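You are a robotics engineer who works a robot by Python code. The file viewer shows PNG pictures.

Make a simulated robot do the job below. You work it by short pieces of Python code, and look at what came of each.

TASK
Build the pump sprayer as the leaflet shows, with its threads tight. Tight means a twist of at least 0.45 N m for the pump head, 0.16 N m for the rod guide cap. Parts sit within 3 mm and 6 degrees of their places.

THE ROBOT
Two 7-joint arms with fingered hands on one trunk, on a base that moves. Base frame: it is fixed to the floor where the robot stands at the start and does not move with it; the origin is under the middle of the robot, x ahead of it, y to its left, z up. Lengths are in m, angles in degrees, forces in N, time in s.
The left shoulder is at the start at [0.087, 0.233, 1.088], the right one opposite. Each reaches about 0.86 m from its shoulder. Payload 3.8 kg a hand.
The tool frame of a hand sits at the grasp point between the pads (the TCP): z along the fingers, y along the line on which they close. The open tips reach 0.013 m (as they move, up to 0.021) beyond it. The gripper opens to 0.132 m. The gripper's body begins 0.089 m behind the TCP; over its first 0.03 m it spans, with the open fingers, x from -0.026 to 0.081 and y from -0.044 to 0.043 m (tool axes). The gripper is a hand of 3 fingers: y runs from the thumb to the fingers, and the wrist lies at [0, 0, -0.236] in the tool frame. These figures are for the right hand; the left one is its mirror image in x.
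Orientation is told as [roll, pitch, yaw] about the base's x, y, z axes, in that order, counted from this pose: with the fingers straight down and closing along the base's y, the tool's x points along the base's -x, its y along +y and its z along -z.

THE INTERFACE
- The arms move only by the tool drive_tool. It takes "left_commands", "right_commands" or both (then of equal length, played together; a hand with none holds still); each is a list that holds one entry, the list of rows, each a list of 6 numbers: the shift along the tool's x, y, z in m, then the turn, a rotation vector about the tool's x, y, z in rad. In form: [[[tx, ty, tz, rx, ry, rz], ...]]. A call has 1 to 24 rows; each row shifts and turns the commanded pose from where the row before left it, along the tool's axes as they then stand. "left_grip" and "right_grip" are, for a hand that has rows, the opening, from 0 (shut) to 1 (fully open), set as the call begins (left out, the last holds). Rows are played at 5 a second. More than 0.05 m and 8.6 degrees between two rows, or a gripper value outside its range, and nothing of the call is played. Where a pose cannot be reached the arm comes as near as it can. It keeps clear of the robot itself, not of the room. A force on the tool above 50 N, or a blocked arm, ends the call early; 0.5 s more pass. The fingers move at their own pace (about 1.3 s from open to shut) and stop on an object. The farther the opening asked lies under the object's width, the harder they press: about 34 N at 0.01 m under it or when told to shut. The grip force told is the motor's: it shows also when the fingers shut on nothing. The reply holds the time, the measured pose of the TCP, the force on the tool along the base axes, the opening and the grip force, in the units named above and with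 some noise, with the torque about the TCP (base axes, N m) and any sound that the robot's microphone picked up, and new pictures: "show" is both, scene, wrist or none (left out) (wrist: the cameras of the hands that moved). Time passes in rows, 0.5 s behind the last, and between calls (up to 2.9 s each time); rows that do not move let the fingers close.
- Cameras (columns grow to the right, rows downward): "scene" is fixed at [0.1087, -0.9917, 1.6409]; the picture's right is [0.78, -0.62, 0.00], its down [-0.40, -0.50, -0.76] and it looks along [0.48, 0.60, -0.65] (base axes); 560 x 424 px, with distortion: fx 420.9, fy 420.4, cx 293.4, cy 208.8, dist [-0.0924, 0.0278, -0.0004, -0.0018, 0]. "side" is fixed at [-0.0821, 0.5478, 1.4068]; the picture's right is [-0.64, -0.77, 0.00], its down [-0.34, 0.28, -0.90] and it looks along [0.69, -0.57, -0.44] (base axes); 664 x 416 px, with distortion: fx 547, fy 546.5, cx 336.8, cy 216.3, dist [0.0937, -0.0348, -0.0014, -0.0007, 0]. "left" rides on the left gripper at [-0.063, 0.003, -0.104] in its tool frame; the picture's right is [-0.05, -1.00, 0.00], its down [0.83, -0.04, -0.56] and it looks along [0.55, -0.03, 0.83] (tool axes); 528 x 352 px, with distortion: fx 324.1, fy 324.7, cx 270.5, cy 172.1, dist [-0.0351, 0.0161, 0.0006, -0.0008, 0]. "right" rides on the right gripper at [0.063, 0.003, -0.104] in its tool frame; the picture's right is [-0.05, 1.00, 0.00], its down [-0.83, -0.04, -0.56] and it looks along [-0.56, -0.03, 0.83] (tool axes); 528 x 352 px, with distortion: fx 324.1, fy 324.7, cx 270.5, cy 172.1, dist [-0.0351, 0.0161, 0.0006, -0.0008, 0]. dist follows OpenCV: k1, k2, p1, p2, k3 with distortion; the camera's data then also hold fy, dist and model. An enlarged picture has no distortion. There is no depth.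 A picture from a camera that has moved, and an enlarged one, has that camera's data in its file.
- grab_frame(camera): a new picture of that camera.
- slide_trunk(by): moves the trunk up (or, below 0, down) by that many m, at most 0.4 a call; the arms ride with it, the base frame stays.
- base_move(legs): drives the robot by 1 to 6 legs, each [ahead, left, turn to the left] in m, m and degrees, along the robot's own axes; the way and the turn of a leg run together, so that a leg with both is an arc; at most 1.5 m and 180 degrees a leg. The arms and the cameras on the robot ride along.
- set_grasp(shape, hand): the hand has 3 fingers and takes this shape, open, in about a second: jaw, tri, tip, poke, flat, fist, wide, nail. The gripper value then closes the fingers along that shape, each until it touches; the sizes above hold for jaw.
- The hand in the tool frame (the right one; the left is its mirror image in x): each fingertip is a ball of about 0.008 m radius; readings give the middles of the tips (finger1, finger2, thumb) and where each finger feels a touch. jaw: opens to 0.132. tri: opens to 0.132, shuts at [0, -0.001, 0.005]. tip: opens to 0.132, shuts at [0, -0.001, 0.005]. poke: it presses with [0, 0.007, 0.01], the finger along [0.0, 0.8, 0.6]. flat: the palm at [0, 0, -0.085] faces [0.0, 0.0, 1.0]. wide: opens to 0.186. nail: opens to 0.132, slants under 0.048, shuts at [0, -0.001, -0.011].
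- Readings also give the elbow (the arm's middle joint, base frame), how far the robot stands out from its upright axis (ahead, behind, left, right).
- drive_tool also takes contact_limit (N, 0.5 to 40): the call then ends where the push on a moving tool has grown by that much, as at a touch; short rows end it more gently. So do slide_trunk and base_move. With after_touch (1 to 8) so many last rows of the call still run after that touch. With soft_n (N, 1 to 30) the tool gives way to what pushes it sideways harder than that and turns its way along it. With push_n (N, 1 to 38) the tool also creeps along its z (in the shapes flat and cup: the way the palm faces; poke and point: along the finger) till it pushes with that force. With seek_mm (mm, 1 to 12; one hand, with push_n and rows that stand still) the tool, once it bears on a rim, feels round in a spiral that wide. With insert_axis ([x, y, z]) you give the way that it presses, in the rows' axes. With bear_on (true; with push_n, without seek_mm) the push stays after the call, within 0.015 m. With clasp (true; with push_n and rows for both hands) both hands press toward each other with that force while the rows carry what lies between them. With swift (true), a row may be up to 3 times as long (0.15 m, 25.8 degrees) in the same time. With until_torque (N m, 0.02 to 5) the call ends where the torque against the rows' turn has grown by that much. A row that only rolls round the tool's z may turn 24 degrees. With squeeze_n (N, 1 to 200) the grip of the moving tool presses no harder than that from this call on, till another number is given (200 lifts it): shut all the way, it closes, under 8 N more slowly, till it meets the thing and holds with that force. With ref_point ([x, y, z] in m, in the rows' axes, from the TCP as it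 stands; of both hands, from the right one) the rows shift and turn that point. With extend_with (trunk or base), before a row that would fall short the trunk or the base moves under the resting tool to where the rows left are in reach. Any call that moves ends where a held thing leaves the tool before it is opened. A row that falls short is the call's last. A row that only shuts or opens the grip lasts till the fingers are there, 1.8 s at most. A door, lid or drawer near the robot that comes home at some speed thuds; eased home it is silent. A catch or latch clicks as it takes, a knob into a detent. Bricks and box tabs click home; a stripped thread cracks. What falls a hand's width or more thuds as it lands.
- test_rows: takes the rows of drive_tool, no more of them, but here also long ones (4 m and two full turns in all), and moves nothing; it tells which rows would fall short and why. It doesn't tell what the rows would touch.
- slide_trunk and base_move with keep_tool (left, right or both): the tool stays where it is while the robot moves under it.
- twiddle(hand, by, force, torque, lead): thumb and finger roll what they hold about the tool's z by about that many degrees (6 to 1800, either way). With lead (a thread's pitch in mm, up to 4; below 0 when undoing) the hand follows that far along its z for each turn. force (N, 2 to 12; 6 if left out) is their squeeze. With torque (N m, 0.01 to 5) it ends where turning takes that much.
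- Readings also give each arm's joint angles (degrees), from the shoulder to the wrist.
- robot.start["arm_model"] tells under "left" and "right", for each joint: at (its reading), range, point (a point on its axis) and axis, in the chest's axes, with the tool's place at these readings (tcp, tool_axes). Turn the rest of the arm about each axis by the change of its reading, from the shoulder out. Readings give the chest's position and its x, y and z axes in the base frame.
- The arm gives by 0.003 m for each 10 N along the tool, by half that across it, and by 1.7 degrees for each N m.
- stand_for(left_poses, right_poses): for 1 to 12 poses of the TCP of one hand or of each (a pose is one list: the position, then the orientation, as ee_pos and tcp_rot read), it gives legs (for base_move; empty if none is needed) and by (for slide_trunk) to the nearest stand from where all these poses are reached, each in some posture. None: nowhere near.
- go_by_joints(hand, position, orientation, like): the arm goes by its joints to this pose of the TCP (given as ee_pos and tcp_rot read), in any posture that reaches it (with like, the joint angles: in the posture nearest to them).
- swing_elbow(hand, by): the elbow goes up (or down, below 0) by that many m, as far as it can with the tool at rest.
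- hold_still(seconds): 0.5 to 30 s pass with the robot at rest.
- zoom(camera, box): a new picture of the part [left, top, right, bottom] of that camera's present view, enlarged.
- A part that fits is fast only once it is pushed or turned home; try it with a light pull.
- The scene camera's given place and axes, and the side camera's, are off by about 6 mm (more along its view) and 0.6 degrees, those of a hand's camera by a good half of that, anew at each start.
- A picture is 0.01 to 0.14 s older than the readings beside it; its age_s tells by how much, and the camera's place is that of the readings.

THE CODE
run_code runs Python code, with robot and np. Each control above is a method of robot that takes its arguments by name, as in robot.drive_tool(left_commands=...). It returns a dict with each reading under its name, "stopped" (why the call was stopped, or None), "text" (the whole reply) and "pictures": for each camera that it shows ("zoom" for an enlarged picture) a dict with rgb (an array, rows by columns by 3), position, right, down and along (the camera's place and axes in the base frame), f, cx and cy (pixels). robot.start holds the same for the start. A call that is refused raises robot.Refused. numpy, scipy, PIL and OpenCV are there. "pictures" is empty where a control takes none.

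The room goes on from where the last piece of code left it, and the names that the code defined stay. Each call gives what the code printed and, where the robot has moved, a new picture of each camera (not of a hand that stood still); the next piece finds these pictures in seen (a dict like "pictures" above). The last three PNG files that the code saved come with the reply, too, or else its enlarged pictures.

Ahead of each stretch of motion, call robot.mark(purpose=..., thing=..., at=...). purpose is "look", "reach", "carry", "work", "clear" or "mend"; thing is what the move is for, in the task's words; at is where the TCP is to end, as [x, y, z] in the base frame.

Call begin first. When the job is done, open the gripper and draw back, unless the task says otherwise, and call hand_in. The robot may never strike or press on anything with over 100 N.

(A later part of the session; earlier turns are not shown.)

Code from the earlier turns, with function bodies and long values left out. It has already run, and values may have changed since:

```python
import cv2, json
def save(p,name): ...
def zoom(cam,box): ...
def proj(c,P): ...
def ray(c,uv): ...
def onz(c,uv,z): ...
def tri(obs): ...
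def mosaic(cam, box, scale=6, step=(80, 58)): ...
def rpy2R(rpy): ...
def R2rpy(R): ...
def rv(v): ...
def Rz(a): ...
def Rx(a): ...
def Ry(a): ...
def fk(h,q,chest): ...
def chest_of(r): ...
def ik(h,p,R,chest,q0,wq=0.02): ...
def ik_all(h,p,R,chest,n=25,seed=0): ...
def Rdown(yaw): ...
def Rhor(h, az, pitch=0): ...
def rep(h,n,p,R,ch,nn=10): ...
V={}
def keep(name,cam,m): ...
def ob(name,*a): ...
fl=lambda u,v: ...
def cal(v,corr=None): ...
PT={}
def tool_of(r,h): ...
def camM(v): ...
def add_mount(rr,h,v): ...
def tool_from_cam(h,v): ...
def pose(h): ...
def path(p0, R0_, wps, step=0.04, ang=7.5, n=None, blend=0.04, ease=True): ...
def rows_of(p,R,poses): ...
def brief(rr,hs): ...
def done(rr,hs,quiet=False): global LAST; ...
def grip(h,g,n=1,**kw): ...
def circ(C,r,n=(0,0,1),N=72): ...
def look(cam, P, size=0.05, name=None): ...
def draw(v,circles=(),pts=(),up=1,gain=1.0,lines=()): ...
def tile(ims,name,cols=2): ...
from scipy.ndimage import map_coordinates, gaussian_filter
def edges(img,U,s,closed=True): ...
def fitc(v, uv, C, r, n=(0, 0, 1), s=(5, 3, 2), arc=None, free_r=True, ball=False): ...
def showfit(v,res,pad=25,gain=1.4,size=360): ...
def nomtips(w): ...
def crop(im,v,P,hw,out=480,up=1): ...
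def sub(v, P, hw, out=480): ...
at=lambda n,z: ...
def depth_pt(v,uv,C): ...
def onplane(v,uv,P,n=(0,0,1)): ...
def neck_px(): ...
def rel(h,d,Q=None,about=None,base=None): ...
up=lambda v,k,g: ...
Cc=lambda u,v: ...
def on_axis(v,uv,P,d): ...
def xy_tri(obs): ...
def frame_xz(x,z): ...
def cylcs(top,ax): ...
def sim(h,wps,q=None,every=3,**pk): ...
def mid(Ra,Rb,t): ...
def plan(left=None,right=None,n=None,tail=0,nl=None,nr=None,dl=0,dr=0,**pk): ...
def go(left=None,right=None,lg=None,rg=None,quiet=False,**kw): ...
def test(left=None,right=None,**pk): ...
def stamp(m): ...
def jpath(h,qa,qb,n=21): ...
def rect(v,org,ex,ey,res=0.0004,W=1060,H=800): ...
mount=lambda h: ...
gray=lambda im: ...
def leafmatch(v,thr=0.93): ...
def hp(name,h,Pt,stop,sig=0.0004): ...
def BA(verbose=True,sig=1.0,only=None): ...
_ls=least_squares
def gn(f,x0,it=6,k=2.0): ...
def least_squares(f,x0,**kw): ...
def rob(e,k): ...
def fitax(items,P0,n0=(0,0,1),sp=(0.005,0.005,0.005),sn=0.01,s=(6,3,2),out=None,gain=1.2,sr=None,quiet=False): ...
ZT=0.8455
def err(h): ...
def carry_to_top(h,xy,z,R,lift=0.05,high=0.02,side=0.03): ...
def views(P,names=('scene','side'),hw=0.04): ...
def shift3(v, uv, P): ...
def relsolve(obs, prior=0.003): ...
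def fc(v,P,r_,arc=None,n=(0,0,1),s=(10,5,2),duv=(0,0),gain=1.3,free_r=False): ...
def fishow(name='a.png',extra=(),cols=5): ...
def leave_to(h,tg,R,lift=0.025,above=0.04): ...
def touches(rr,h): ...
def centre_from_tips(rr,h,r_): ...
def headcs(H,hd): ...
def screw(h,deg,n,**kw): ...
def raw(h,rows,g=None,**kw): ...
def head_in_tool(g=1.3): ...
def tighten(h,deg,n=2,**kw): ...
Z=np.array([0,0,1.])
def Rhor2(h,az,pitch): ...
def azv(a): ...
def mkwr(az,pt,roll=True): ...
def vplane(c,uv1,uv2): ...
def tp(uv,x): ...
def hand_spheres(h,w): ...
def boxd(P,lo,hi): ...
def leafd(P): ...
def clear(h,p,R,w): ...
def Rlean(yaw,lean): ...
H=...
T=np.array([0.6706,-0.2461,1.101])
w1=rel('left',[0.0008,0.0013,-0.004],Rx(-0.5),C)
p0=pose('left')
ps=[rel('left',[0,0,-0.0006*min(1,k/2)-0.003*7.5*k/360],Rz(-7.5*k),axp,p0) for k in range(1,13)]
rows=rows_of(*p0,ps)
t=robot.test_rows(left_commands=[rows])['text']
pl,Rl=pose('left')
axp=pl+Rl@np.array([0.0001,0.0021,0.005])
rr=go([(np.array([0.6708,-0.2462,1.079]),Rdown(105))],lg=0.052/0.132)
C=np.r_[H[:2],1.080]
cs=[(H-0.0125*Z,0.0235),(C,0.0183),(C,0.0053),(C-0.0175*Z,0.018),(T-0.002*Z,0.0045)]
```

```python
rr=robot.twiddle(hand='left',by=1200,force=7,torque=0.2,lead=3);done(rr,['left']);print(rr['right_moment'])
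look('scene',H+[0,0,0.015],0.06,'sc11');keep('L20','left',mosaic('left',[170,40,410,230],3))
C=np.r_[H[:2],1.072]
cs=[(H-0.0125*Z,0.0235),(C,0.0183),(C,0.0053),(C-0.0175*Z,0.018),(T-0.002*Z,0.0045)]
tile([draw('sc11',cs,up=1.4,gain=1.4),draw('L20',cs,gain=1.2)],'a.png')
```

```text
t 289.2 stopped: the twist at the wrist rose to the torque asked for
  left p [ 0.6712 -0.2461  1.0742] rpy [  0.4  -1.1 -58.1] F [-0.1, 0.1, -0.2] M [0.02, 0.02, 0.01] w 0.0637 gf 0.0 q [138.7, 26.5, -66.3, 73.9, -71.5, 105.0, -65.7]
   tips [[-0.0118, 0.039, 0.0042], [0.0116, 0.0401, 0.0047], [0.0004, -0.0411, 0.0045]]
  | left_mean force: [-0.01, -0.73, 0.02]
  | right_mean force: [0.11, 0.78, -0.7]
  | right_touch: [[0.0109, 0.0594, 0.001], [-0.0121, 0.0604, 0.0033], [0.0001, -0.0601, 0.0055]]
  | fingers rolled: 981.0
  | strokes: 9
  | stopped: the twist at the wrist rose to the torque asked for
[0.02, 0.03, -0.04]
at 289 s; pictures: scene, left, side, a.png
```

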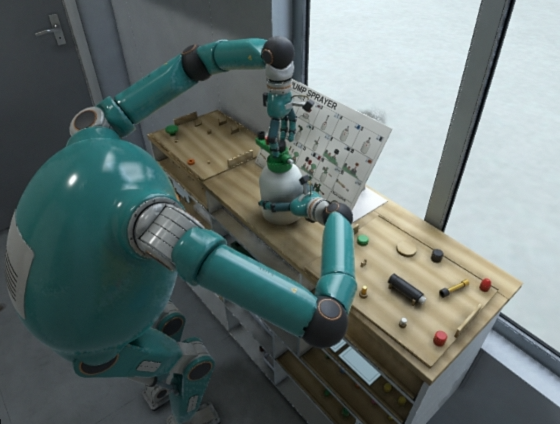

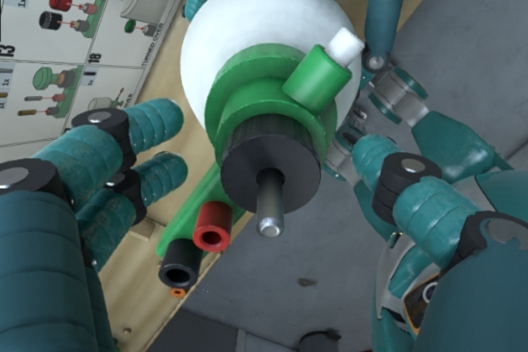

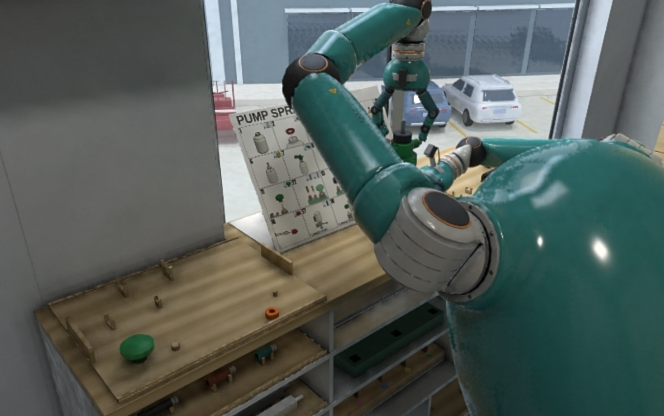

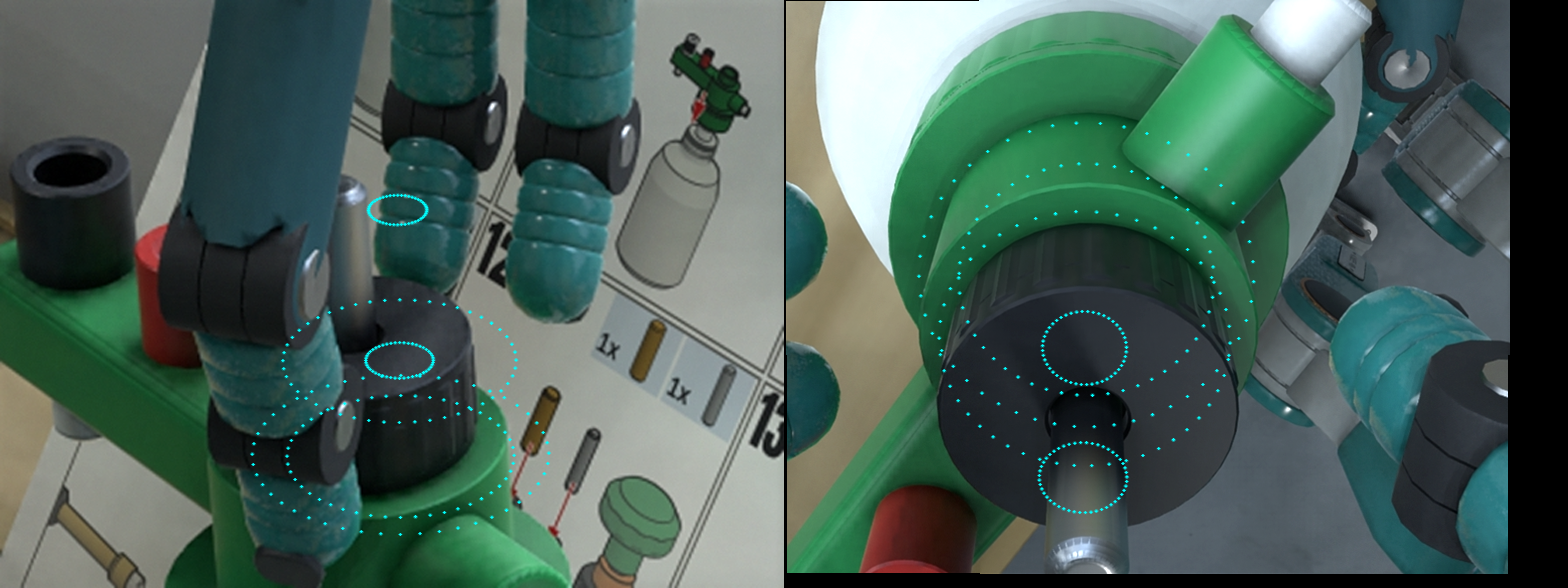

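```python
print(rr['text'])
look('scene',[0.668,-0.243,0.97],0.17,'sc12');keep('L20','left',mosaic('left',[130,0,410,310],3))
H1=H+[-0.004,0.006,0]
cs=[(H1-0.0125*Z,0.0235),(H1-0.041*Z,0.0325),(H1+0.007*Z,0.0183),(H1+0.007*Z,0.0053),(H1+0.032*Z,0.0045),(H1+0.0466*azv(88),0.0085),(H1+0.0807*azv(88),0.0097),(np.r_[H[:2],0.845],0.058)]
tile([draw('sc12',cs,up=1.6,gain=1.3),draw('L20',cs,gain=1.2)],'a.png')
```

```text
time: 289.2
left_ee_pos: [0.6709, -0.2459, 1.0729]
left_tcp_rot: [0.4, -1.0, -58.2]
left_ft_force: [-0.1, 0.1, -0.2]
left_mean force: [-0.01, -0.73, 0.02]
left_moment: [0.02, 0.02, 0.01]
left_gripper_width: 0.0637
left_grip_force: 0.0
left_shape: tip
left_fingertips: [[-0.0118, 0.039, 0.0042], [0.0116, 0.0401, 0.0047], [0.0004, -0.0411, 0.0045]]
left_joint angles: [138.7, 26.5, -66.3, 73.9, -71.5, 105.0, -65.7]
left_elbow: [0.602, 0.0309, 1.2181]
right_ee_pos: [0.6708, -0.2499, 0.9097]
right_tcp_rot: [0.3, 72.0, -91.5]
right_ft_force: [-0.1, 0.6, -1.3]
right_mean force: [0.11, 0.78, -0.7]
right_moment: [0.02, 0.03, -0.04]
right_gripper_width: 0.113
right_grip_force: 14.9
right_shape: jaw
right_fingertips: [[0.0107, 0.0639, 0.0042], [-0.0111, 0.0646, 0.0056], [-0.0003, -0.0655, 0.0043]]
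right_touch: [[0.0109, 0.0594, 0.001], [-0.0121, 0.0604, 0.0033], [0.0001, -0.0601, 0.0055]]
right_joint angles: [52.3, 75.6, -29.9, 115.5, 138.4, -44.8, 20.4]
right_elbow: [0.4407, -0.6734, 0.9876]
trunk travel left (down, up): [-0.375, 0.106]
robot x, y, heading: [0.2246, -0.1505, 0.2]
stands out: [0.525, 0.28, 0.299, 0.596]
chest position: [0.2655, -0.1492, 1.0751]
chest axes: [[0.893, 0.0015, -0.4501], [-0.0016, 1.0, 0.0], [0.4501, 0.0007, 0.893]]
fingers rolled: 981.0
strokes: 9
stopped: the twist at the wrist rose to the torque asked for
at 289 s; pictures: a.png
```

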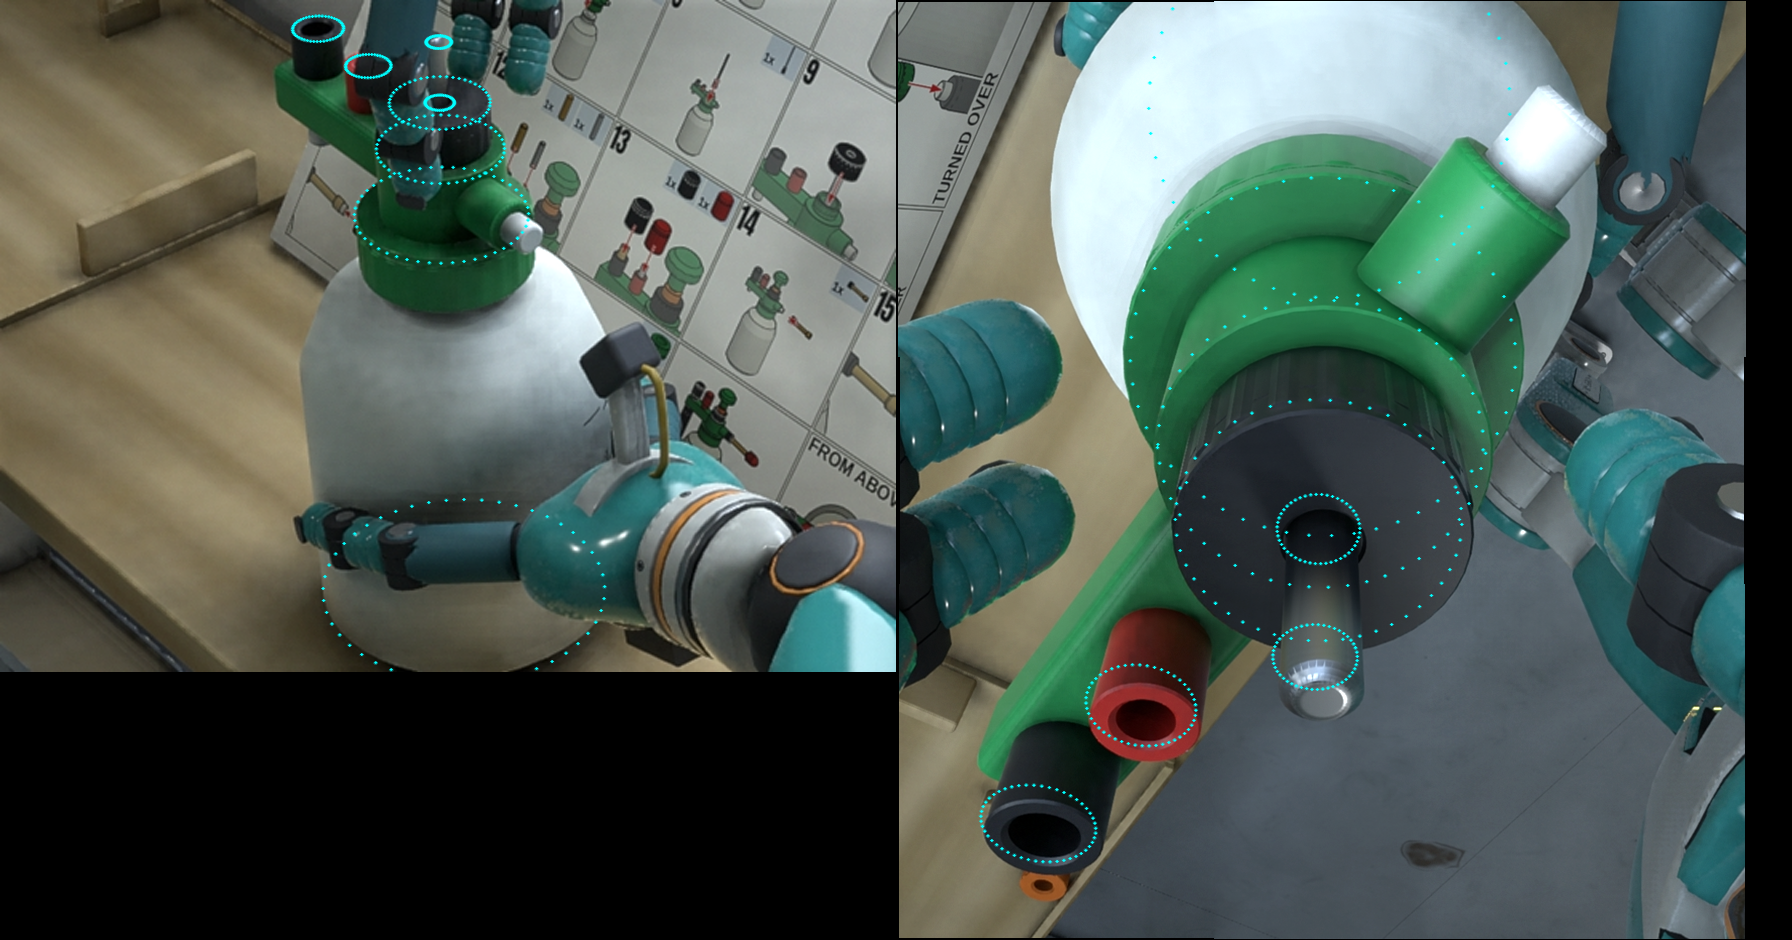

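```python
def fitpose(items,P0,R0,sp=0.005,sa=3.0,s=(8,4,2),out=None,gain=1.3,free=None,quiet=False,sv=None):
    # items: (view, centre in the body's frame, r, normal in the body's frame, arcs[, key of a free axial shift])
    P0=np.array(P0,float);t=np.linspace(0,2*np.pi,90,endpoint=False)
    its=[]
    keys=sorted({i[5] for i in items if len(i)>5})
    for i in items:
        v=V[i[0]] if isinstance(i[0],str) else i[0];n=np.array(i[3],float)
        a=np.cross(n,[1,0,0] if abs(n[0])<0.9 else [0,1,0]);a/=np.linalg.norm(a);b=np.cross(n,a)
        its.append((v,cal(v),np.array(i[1],float),i[2]*(np.outer(np.cos(t),a)+np.outer(np.sin(t),b)),n,i[4],keys.index(i[5]) if len(i)>5 else None))
    im={id(i[0]):gaussian_filter(i[0]['rgb'].astype(np.float32),(0.8,0.8,0)) for i in its}
    def model(x):
        R=rv(np.radians(x[3:6]))@R0;P=P0+x[:3]/1000;o=[]
        for v,c,C,ring,n,arc,k in its:
            Cc=C+(n*x[6+k]/1000 if k is not None else 0)
            U=proj(c,P+np.vstack([Cc+ring,Cc])@R.T);o.append((U[:-1],U[-1]))
        return o,P,R
    x=np.zeros(6+len(keys))
    for ss in [q for q in s for _ in (0,1)]:
        M=model(x)[0];D=[]
        for (U,uc),it in zip(M,its):
            v,arc=it[0],it[5];E,N,g=edges(im[id(v)],U,ss);m=np.ones(len(U),bool)
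            if arc is not None:
                an=np.degrees(np.arctan2(-(U[:,1]-uc[1]),U[:,0]-uc[0]));m[:]=False
                for a0,a1 in (arc if isinstance(arc,list) else [arc]): m|=((an-a0)%360)<=(a1-a0)
            Hh,W=v['rgb'].shape[:2];m&=(U[:,0]>3)&(U[:,0]<W-4)&(U[:,1]>3)&(U[:,1]<Hh-4)
            D.append((E,N,np.sqrt(np.clip(g/np.percentile(g[m],70),0,1))*m if m.any() else m*0.,m))
        def f(y): return np.concatenate([rob(((U-E)*N).sum(1),0.8)*w*0.35 for (U,_),(E,N,w,m) in zip(model(y)[0],D)]+[y[:3]/1000/sp,y[3:6]/np.array(sa),y[6:]/5])
        x=_ls(f,x,method='lm').x
    M,P,R=model(x)
    err=[round(float(np.median(np.abs(((U-E)*N).sum(1))[m])),1) if m.any() else None for (U,_),(E,N,w,m) in zip(M,D)]
    if not quiet: print('pose',P,'z',R[:,2],'az %.1f'%np.degrees(np.arctan2(R[1,0],R[0,0])),'err',err,dict(zip(keys,x[6:].round(1))))
    if out is not None:
        for vid in im:
            ks=[k for k,i in enumerate(its) if id(i[0])==vid]
            U=np.vstack([M[k][0][D[k][3]] for k in ks]);lo=U.min(0)-25;hi=U.max(0)+25;k_=640/max(hi-lo)
            o=cv2.warpAffine(np.clip(its[ks[0]][0]['rgb']*float(gain),0,255).astype(np.uint8),np.array([[k_,0,-lo[0]*k_],[0,k_,-lo[1]*k_]]),(640,640),flags=cv2.INTER_CUBIC)
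            for u_ in U[::2]:
                u_=(u_-lo)*k_;cv2.circle(o,(int(u_[0]*16),int(u_[1]*16)),14,(255,255,0),-1,cv2.LINE_AA,4)
            out.append(o)
    return P,R,dict(zip(keys,x[6:]/1000))
X_=np.array([1.,0,0])
# sprayer frame: origin head top, x along the arm, z up
look('scene',H1+[0,0.015,-0.015],0.085,'sc13')
out=[]
Hs,Rs,fr=fitpose([('L20',[0,0,-0.0125],0.0235,Z,(10,170)),('L20',[0,0,-0.041],0.0325,Z,[(60,190)]),('L20',[0,0,0.007],0.0183,Z,None,'cap'),('L20',[0.0466,0,0.0005],0.0085,Z,(180,360)),('L20',[0.0807,0,0.0005],0.0095,Z,(180,360)),
 ('sc13',[0,0,-0.0125],0.0235,Z,(270,380)),('sc13',[0,0,-0.0645],0.032,Z,(200,320)),('sc13',[0.0807,0,0.0005],0.0095,Z,(0,180)),('sc13',[0.0807,0,0.0005],0.0069,Z,None),('sc13',[0,0,0.007],0.0183,Z,(-20,70),'cap'),('sc13',[-0.055,0,-0.0235],0.0055,X_,None)],
 H1+[-0.0005,0.001,0],rv(np.radians([-1.5,-1,0]))@Rz(88),s=(12,8,4,2),out=out)
tile(out,'a.png')
```

```text
pose [ 0.6657 -0.2401  1.0686] z [-0.0603  0.0248  0.9979] az 87.3 err [0.8, 0.8, 0.8, 1.4, 1.2, 0.4, 1.2, 1.6, 1.6, 1.1, 0.9] {'cap': np.float64(1.5)}
at 289 s; pictures: a.png
```

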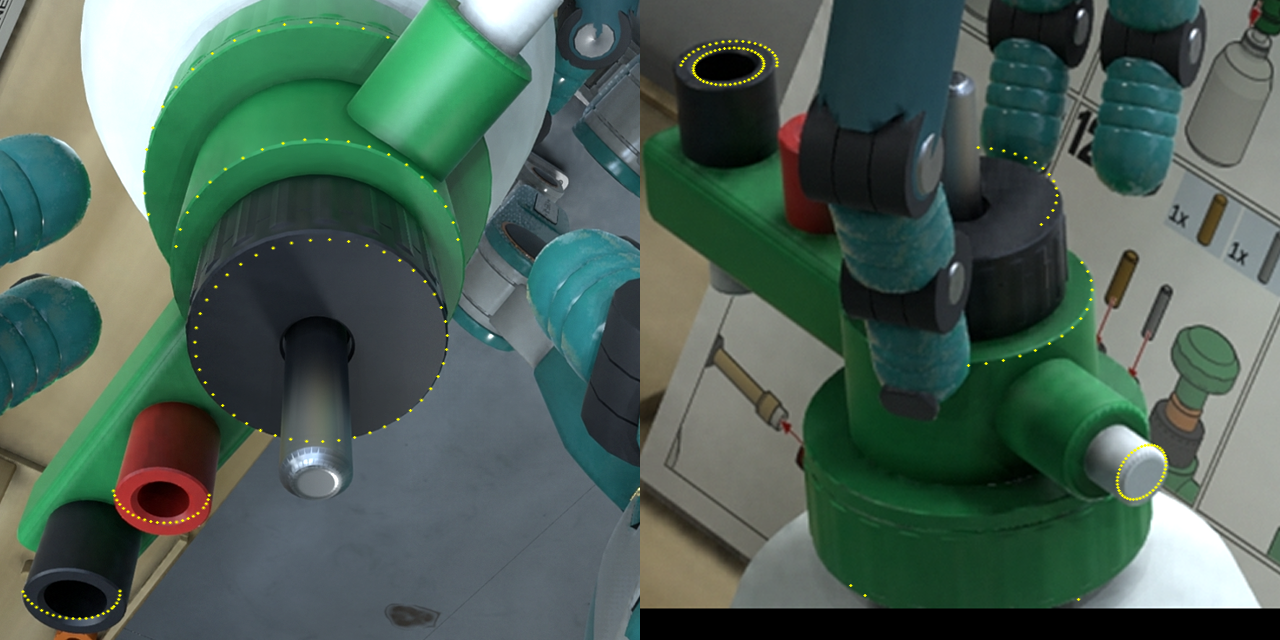

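```python
robot.mark(purpose='mend',thing='bottle',at=list(pose('right')[0]))
rr=grip('right',0.123/0.132,n=3)
look('scene',H+[0,0.015,-0.015],0.085,'sc13');keep('L20','left',mosaic('left',[130,0,410,310],3))
def spr_cs(Hs,Rs,cap=None):
    L=[([0,0,-0.0125],0.0235,Z),([0,0,-0.041],0.0325,Z),([0,0,-0.0645],0.032,Z),([0.0466,0,0.0005],0.0085,Z),([0.0807,0,0.0005],0.0095,Z),([-0.055,0,-0.0235],0.0055,X_),([-0.044,0,-0.0235],0.0095,X_),([0.081,0,-0.049],0.0058,Z)]
    if cap is not None: L+=[([0,0,cap],0.0183,Z),([0,0,0.032],0.0045,Z)]
    return [(Hs+Rs@np.array(c),r_,Rs@n) for c,r_,n in L]
cs=spr_cs(H,Rz(88),0.006)
tile([draw('sc13',cs,up=1.6,gain=1.3),draw('L20',cs,gain=1.2)],'a.png')
```

```text
t 290.6 stopped: None
  right p [ 0.6709 -0.2478  0.9112] rpy [  0.4  72.  -91.4] F [-0.2, 0.4, 0.1] M [0.02, -0.03, 0.04] w 0.1232 gf 0.0 q [52.3, 75.7, -29.8, 115.5, 138.3, -44.8, 20.4]
   tips [[0.0118, 0.0699, 0.0045], [-0.0121, 0.0696, 0.0049], [0.0007, -0.0709, 0.004]]
  | left_mean force: [-0.1, 0.04, -0.17]
  | right_mean force: [0.0, 0.06, -1.05]
  | right joints allow a turn about the tool's z of: [170.0, -210.0]
at 291 s; pictures: scene, right, side, a.png
```

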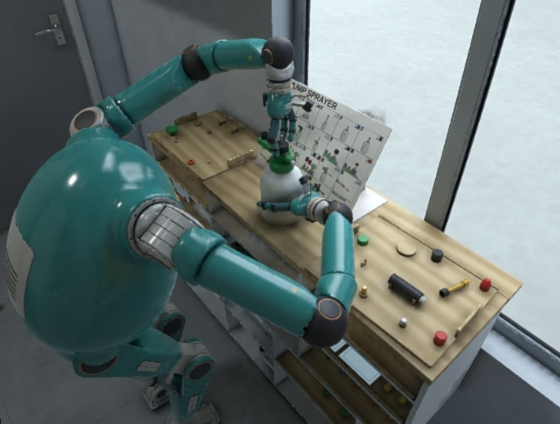

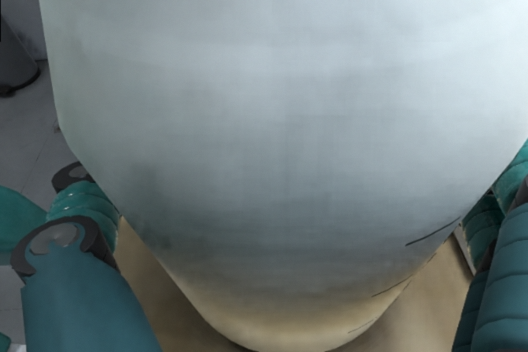

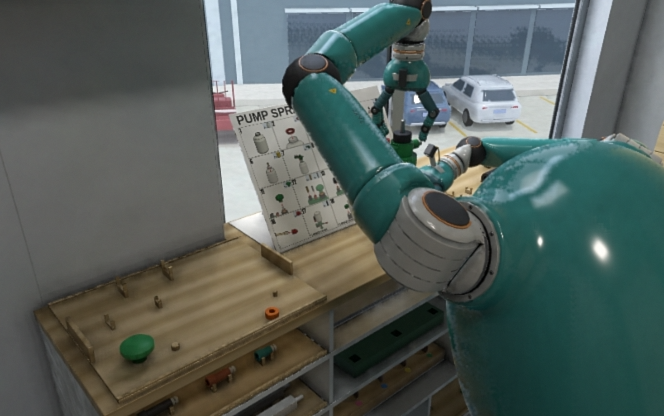

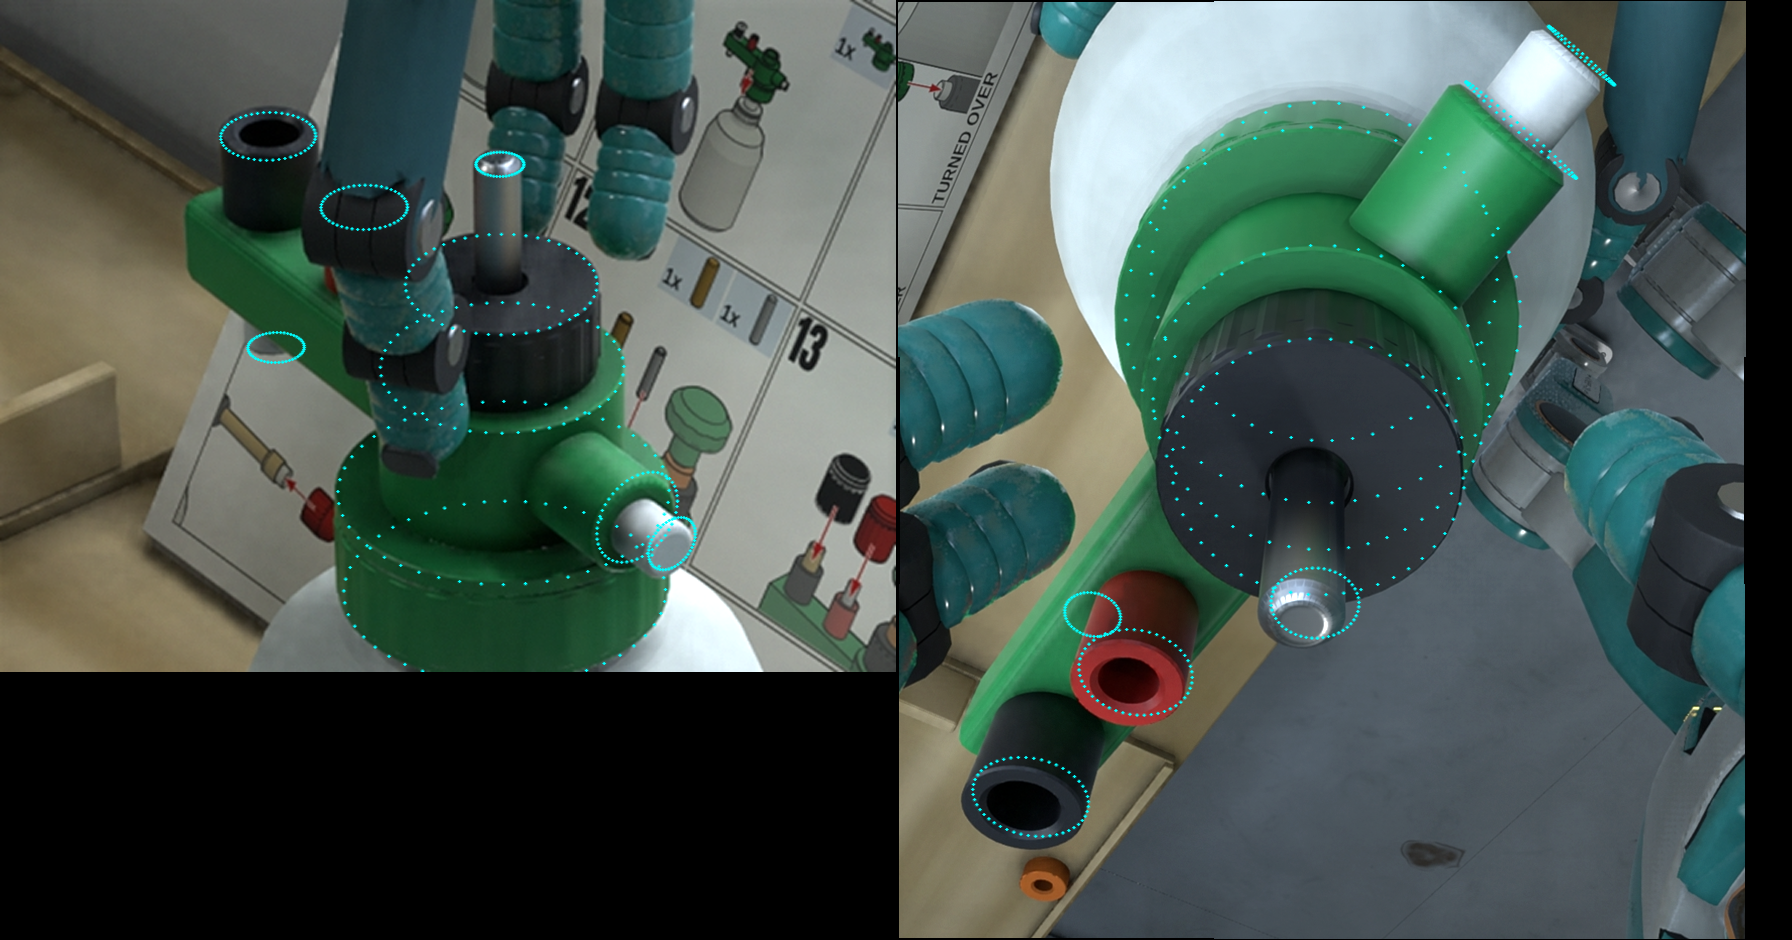

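```python
rr=grip('right',0,squeeze_n=30)
robot.mark(purpose='work',thing='rod guide cap',at=[0.671,-0.246,1.073])
rr=grip('left',0,squeeze_n=14)
c_=centre_from_tips(rr,'left',0.0187);print(c_)
rr=tighten('left',72,n=24,until_torque=0.2,ref_point=[float(c_[0]),float(c_[1]),0.0]);print(rr['left_touch'])
```

```text
t 291.7 stopped: None
  right p [ 0.6706 -0.2481  0.9112] rpy [  0.3  72.  -91.4] F [-1.4, -0.7, -0.1] M [0.03, 0.01, 0.05] w 0.115 gf 30.1 q [52.3, 75.7, -29.8, 115.5, 138.4, -44.9, 20.4]
   tips [[0.0126, 0.0643, 0.0059], [-0.0116, 0.0644, 0.0066], [0.0001, -0.0649, 0.0055]]
  | left_mean force: [-0.22, -0.04, -0.24]
  | right_mean force: [0.06, -0.07, 0.28]
  | right_touch: [[0.0111, 0.0587, 0.0031], [-0.012, 0.0605, 0.0027], [-0.0002, -0.0594, 0.0059]]
  | right joints allow a turn about the tool's z of: [170.0, -210.0]
t 293.8 stopped: None
  left p [ 0.671  -0.2462  1.0739] rpy [  0.5  -1.1 -58.1] F [-0.3, -0.4, -0.2] M [0.01, -0.01, 0.05] w 0.0301 gf 14.1 q [138.7, 26.5, -66.3, 74.0, -71.5, 105.0, -65.7]
   tips [[-0.0119, 0.0215, 0.0054], [0.0123, 0.0222, 0.0054], [0.0002, -0.0228, 0.0041]]
  | left_mean force: [-0.01, -0.12, 0.48]
  | left_touch: [[-0.0085, 0.017, 0.0049], [0.0081, 0.0181, 0.0057], [0.0009, -0.0173, 0.0044]]
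  | right_mean force: [-0.87, -0.51, 0.06]
  | right_touch: [[0.0115, 0.0594, 0.0019], [-0.0121, 0.0596, 0.0035], [-0.0003, -0.0594, 0.0047]]
  | left joints allow a turn about the tool's z of: [100.0, -260.0]
[ 0.0008  0.0017 -0.0028]
t 295.1 yaw -64.2 F [-0.4, -0.4, 0.8] M [0.02, 0.01, 0.12] | other [-0.7, 0.5, 0.0] [0.02, -0.01, -0.11] stopped in row 4 (left hand): the torque grew by the amount asked; the commanded pose is now the measured one []
[[-0.0083, 0.0172, 0.005], [0.0085, 0.0175, 0.0049], [0.0003, -0.017, 0.0039]]
at 295 s; pictures: scene, right, left, side
```

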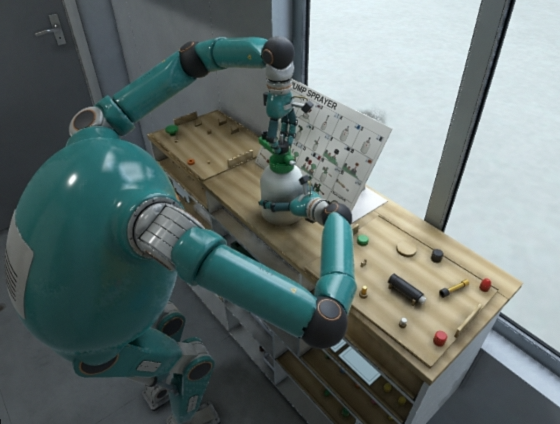

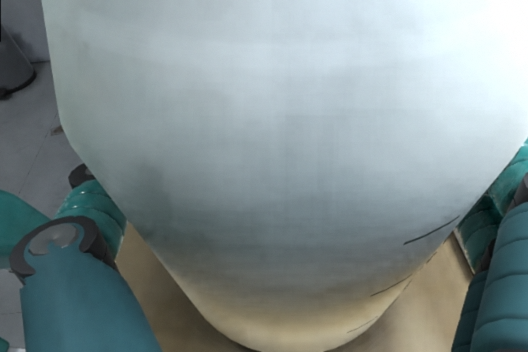

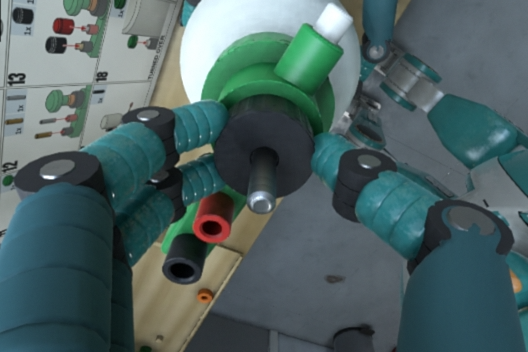

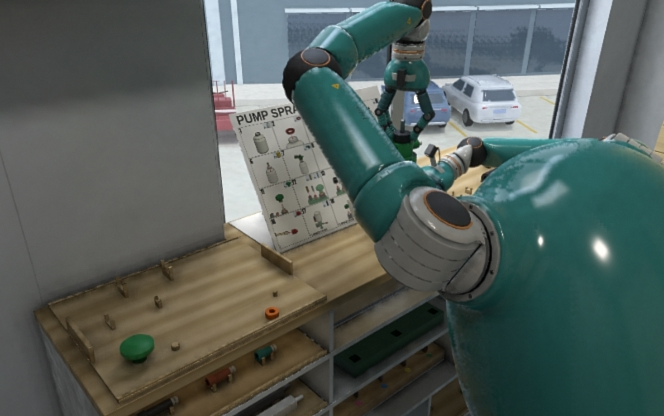

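```python
rr=robot.drive_tool(left_commands=[[[0,0,0,0,0,np.radians(1.5)]]*2+[[0]*6]],ref_point=[float(c_[0]),float(c_[1]),0.0]);done(rr,['left'])
print(rr['right_moment'],rr['right_ft_force'],[l for l in rr['text'].split('\n') if 'heard' in l])
look('scene',H+[0,0.0,-0.005],0.05,'sc13');look('side',H+[0,0,-0.005],0.05,'sd18')
tile([draw('sc13',gain=1.5),draw('sd18',gain=1.5)],'a.png')
```

```text
t 295.7 stopped: None
  left p [ 0.6716 -0.2477  1.0726] rpy [  0.7  -1.1 -66.8] F [0.2, 0.1, 0.9] M [-0.01, 0.0, 0.28] w 0.0296 gf 14.3 q [140.2, 27.2, -69.1, 74.0, -69.5, 103.2, -75.1]
   tips [[-0.0119, 0.0215, 0.0054], [0.0121, 0.0215, 0.0052], [-0.0013, -0.0244, 0.0036]]
  | left_touch: [[-0.0104, 0.0169, 0.005], [0.0076, 0.0182, 0.0055], [0.0004, -0.0179, 0.0038]]
  | right_touch: [[0.0114, 0.0593, 0.0019], [-0.0126, 0.0599, 0.003], [0.0004, -0.0593, 0.0047]]
  | left joints allow a turn about the tool's z of: [100.0, -270.0]
[0.03, 0.04, -0.24] [0.7, 1.1, 0.3] []
at 296 s; pictures: scene, side, a.png
```

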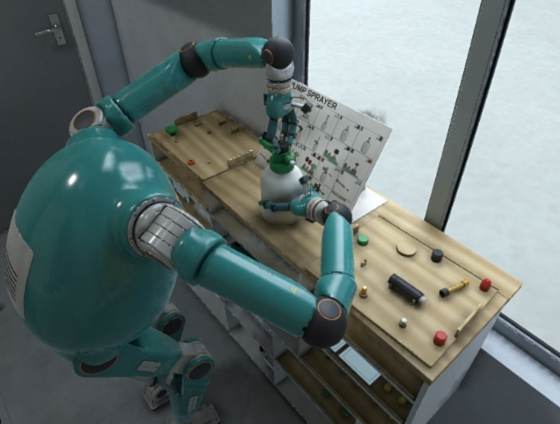

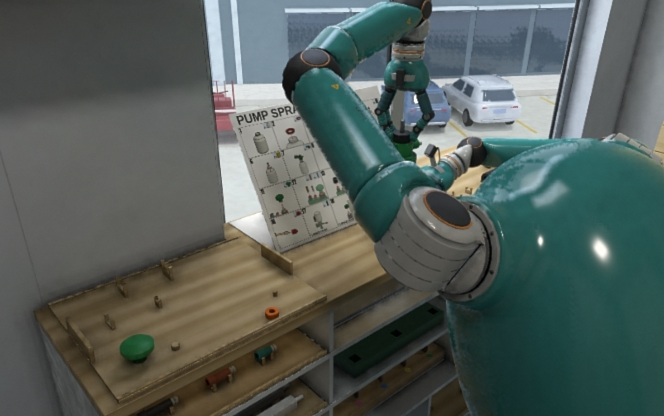

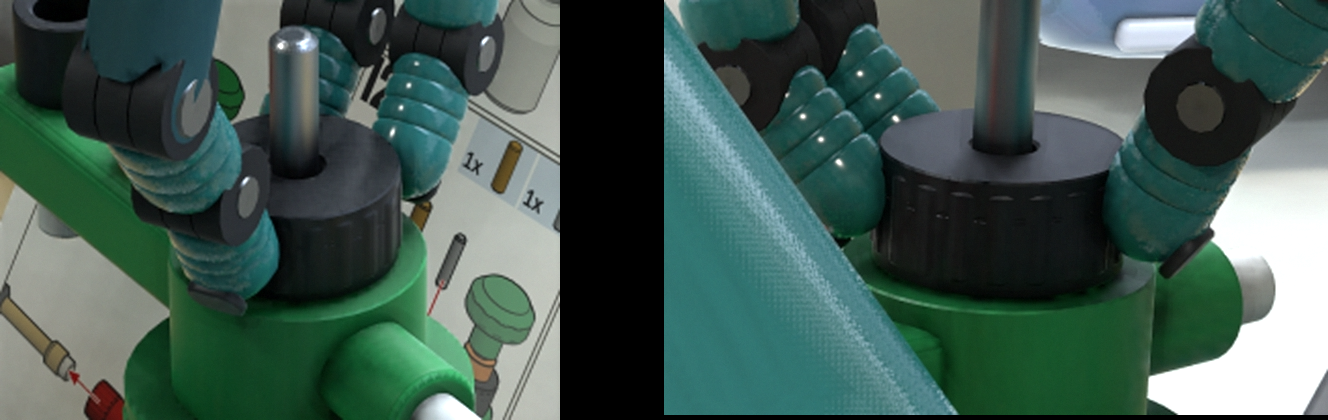

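```python
ims=[]
for k in ['L3','L4','L7','L8','L9','L9b','L10','L11','L12','L13','L14','sd11']:
    im=np.clip(V[k]['rgb']*1.3,0,255).astype(np.uint8);s=420/max(im.shape[:2]);im=cv2.resize(im,None,fx=s,fy=s,interpolation=cv2.INTER_AREA);cv2.putText(im,k,(5,20),0,0.7,(255,255,0),2);ims.append(im)
tile(ims,'a.png',4)
O=PT['orange'];look('side',O,0.05,'sdO');look('scene',O,0.06,'scO')
tile([draw('sdO',[(O,0.012)],gain=1.6),draw('scO',[(O,0.012)],gain=1.6)],'b.png')
```

```text
at 296 s; pictures: a.png, b.png
```

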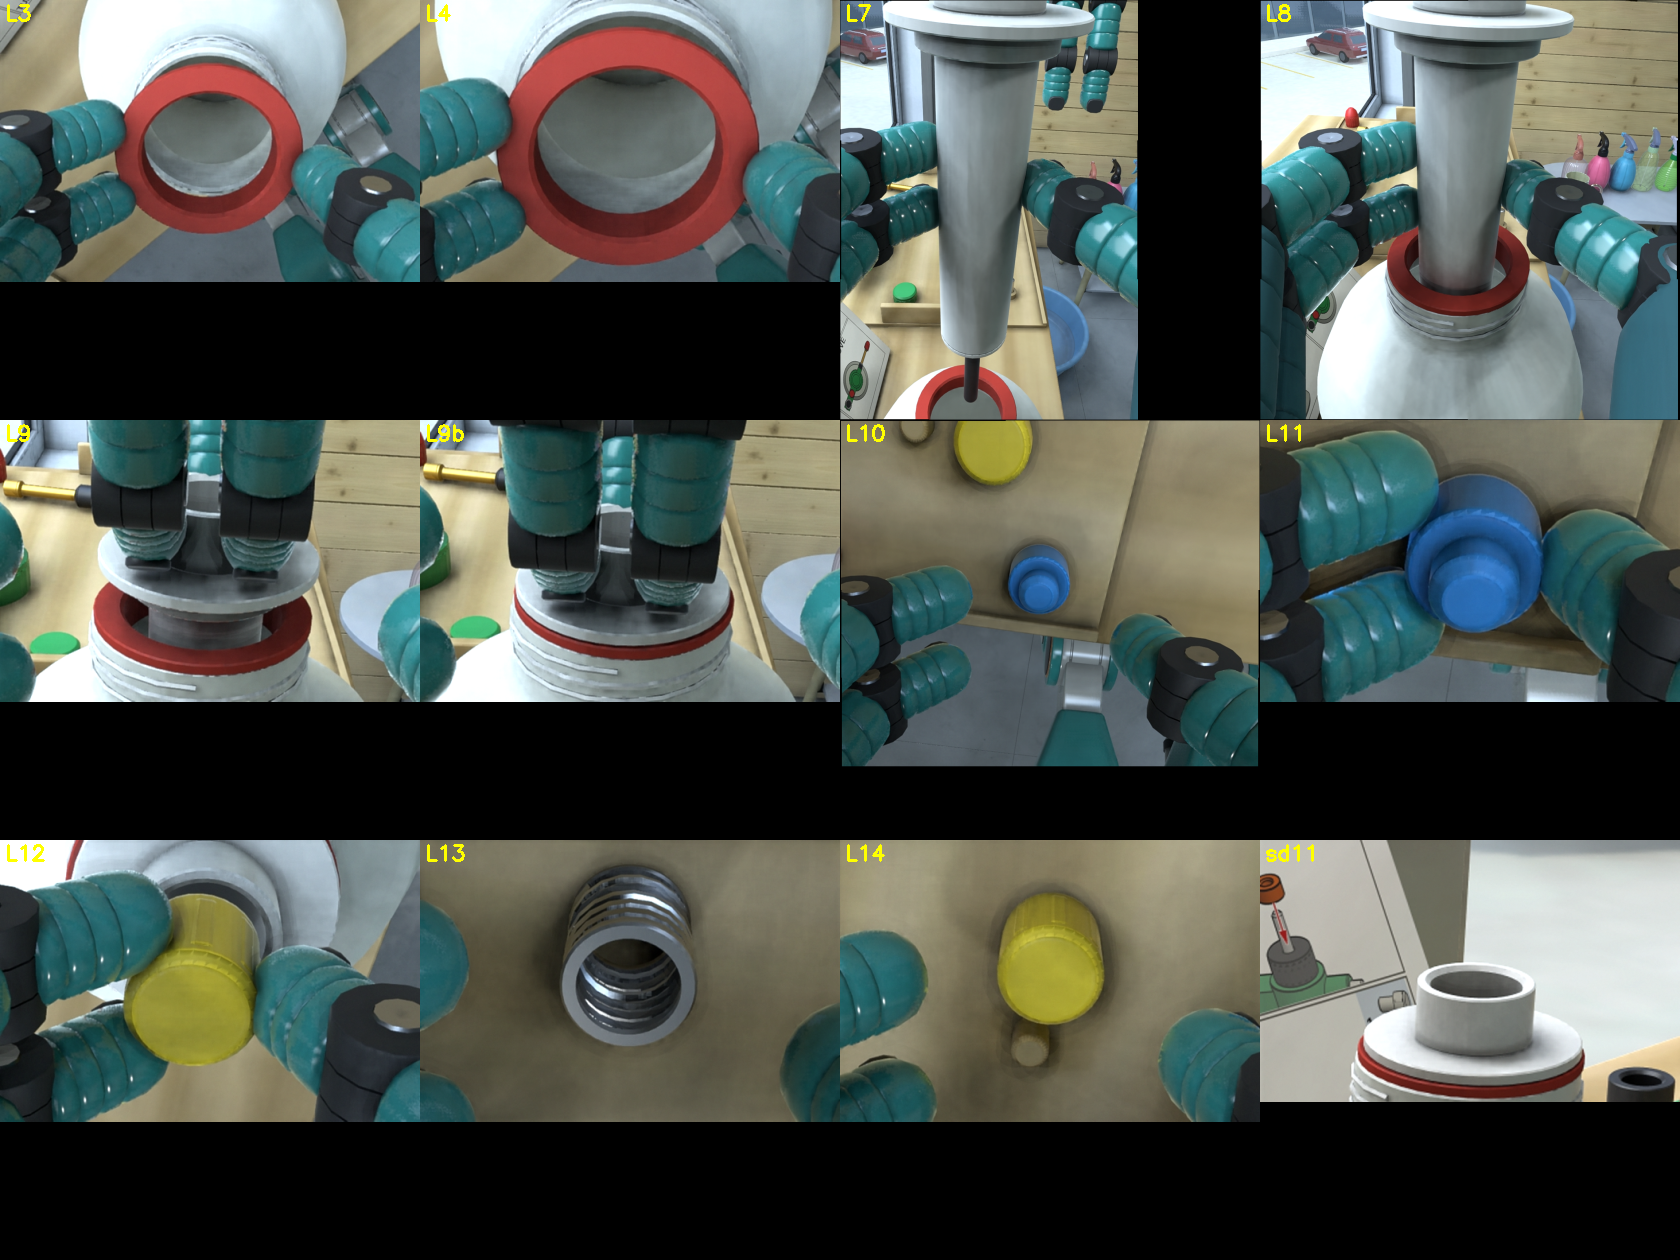

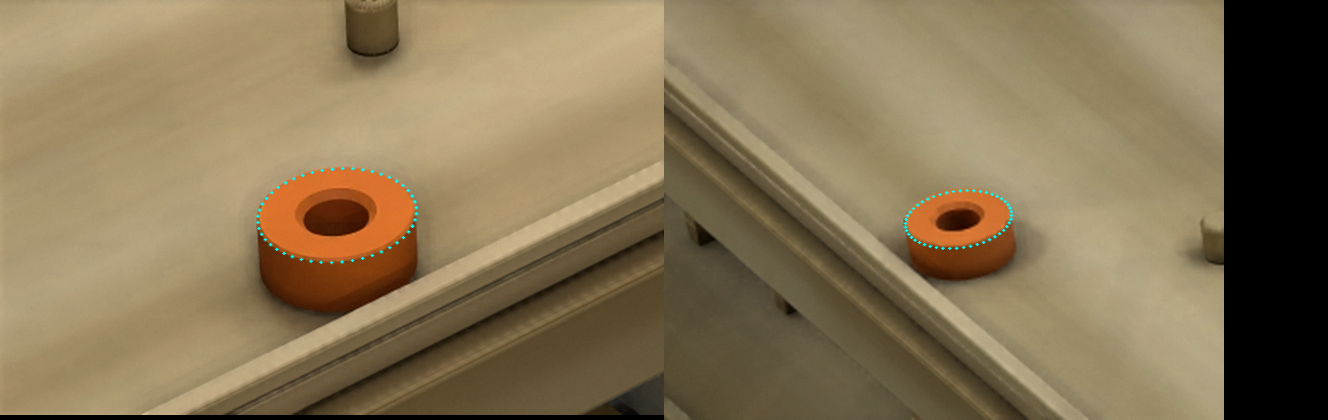

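```python
out=[]
O,_=fitax([('sdO',0,0.012,(0,180)),('sdO',0,0.0062,None),('scO',0,0.012,(0,180)),('scO',0,0.0062,None),('sdO',-0.0098,0.012,(190,250))],O,s=(4,2),out=out,sr=0.0005)
n1,p1=vplane(cal('sdO'),(145,412),(662,162));n2,p2=vplane(cal('scO'),(0,68),(405,418))
for y in (0.10,0.14,0.18):
    xz=np.linalg.solve(np.array([[n1[0],n1[2]],[n2[0],n2[2]]]),[n1@p1-n1[1]*y,n2@p2-n2[1]*y]);print(y,xz,[onplane(v,uv,[0,0,0.85]) for v,uv in (('sdO',(400,289)),('scO',(240,275)))])
K=np.array([0.615,0.352,0.875])
print(tri([(cal('sdK'),(336,172)),(cal('scK'),(993-664,213))]),tri([(cal('sdK'),(356,283)),(cal('scK'),(1005-664,288))]))
```

```text
fit [0.5828 0.1419 0.8556] axis [0. 0. 1.] tilt 0.0 err [1.01, 0.28, 0.55, 0.29, 0.48] ('dr', array([-0., -0., -0., -0., -0.]))
0.1 [0.5636 0.8541] [array([0.567 , 0.1411, 0.85  ]), array([0.5651, 0.1356, 0.85  ])]
0.14 [0.5622 0.8543] [array([0.567 , 0.1411, 0.85  ]), array([0.5651, 0.1356, 0.85  ])]
0.18 [0.5609 0.8544] [array([0.567 , 0.1411, 0.85  ]), array([0.5651, 0.1356, 0.85  ])]
(array([0.6197, 0.3559, 0.8713]), array([0.0003, 0.0003])) (array([0.6189, 0.3563, 0.8462]), array([0.0003, 0.0003]))
at 296 s; pictures: none, as the robot has not moved
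```

```python
robot.mark(purpose='reach',thing='buffer ring',at=[float(O[0]),float(O[1]),0.857])
rr=done(robot.set_grasp(shape='nail',hand='left'),['left'],True)
pl,Rl=pose('left');Ro=Rdown(-13)
tg=np.r_[O[:2],0.882]
wl=[(pl+[0,0,0.05],Rl),(np.array([0.645,-0.12,1.115]),mid(Rl,Ro,0.5)),(tg+[0.005,-0.025,0.07],Ro),(tg,Ro)]
t=test(wl)
if 'every row' in t['text']: rr=go(wl,lg=0.035/0.132)
m=keep('L21','left',mosaic('left',[120,20,420,260],3))
save(draw(m,[(O,0.012),(O,0.0062)],gain=1.5),'a.png')
```

```text
16 rows; every row is in reach
left fingertips at the last pose, as now bent (base frame): [[0.61, 0.208, 0.876], [0.587, 0.214, 0.876], [0.566, 0.071, 0.878]]
t 300.3 stopped: None
  left p [0.5831 0.1412 0.8799] rpy [ -0.    0.1 -13.1] F [-0.2, -0.2, 0.3] M [0.03, 0.04, -0.03] w 0.0335 gf 0.1 q [112.4, 102.2, -81.2, 137.6, -78.5, 80.4, -43.3]
   tips [[-0.0118, 0.026, -0.0106], [0.0117, 0.0248, -0.011], [0.0002, -0.0264, -0.0117]]
  | right_touch: [[0.0105, 0.059, 0.0019], [-0.0119, 0.0595, 0.0027], [0.0009, -0.0596, 0.0053]]
  | left joints allow a turn about the tool's z of: [130.0, -210.0]
at 300 s; pictures: scene, left, side, a.png
```

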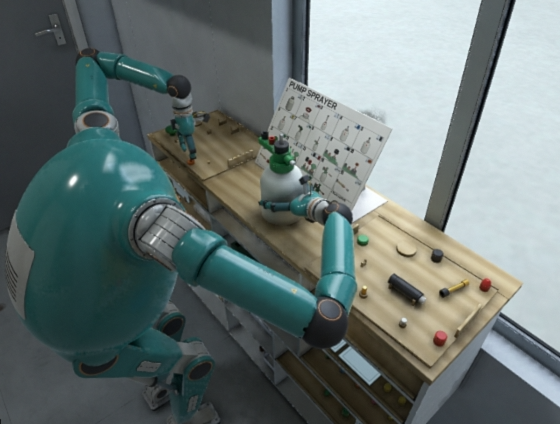

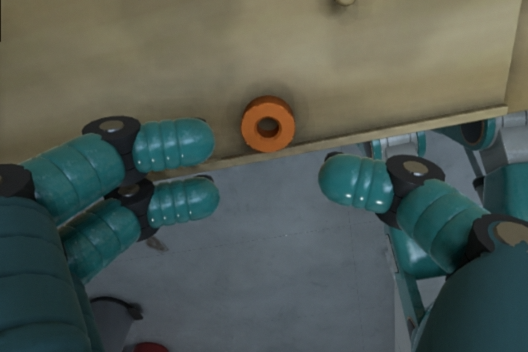

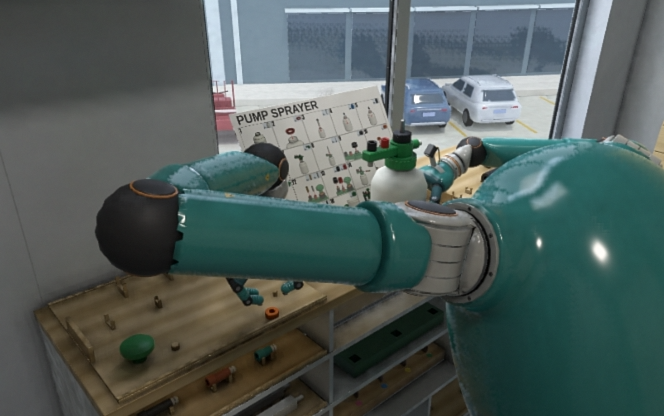

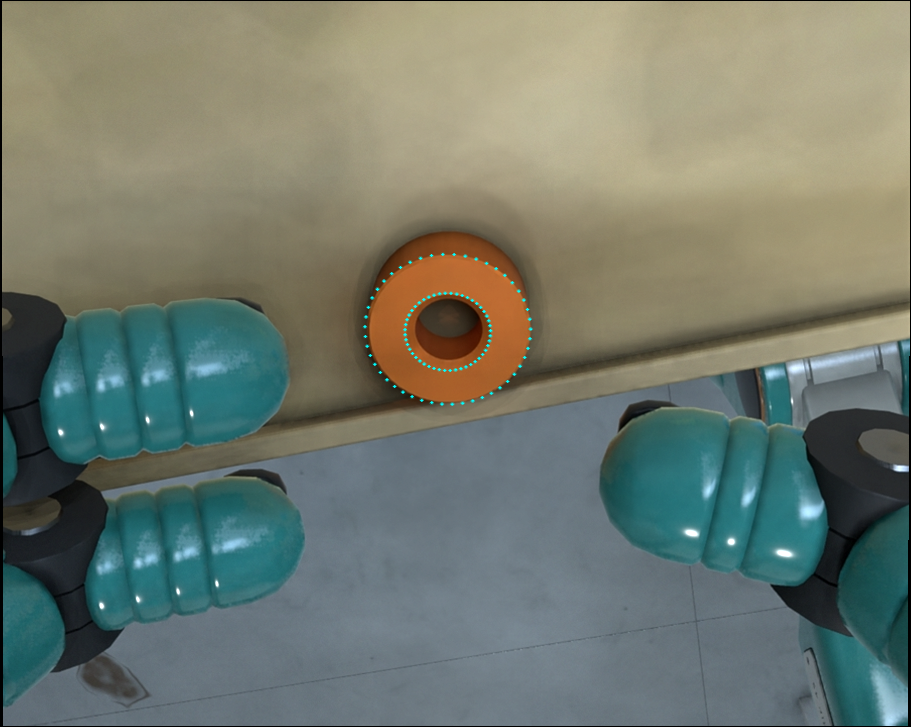

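```python
n3,p3=vplane(cal('L21'),(330,421),(905,313))
for nn,pp in ((n1,p1),(n2,p2)):
    for y in (0.10,0.14,0.18):
        print(y,np.linalg.solve(np.array([[nn[0],nn[2]],[n3[0],n3[2]]]),[nn@pp-nn[1]*y,n3@p3-n3[1]*y]))
print(onplane('L21',(600,361),[0,0,ZT]))
look('side',O+[0,0,0.015],0.08,'sdO2');save(draw('sdO2',up=1.8,gain=1.7),'a.png')
```

```text
0.1 [0.5694 0.8489]
0.14 [0.5682 0.849 ]
0.18 [0.567  0.8491]
0.1 [0.5682 0.8467]
0.14 [0.5669 0.8467]
0.18 [0.5657 0.8468]
[0.5685 0.1199 0.8455]
at 300 s; pictures: a.png
```

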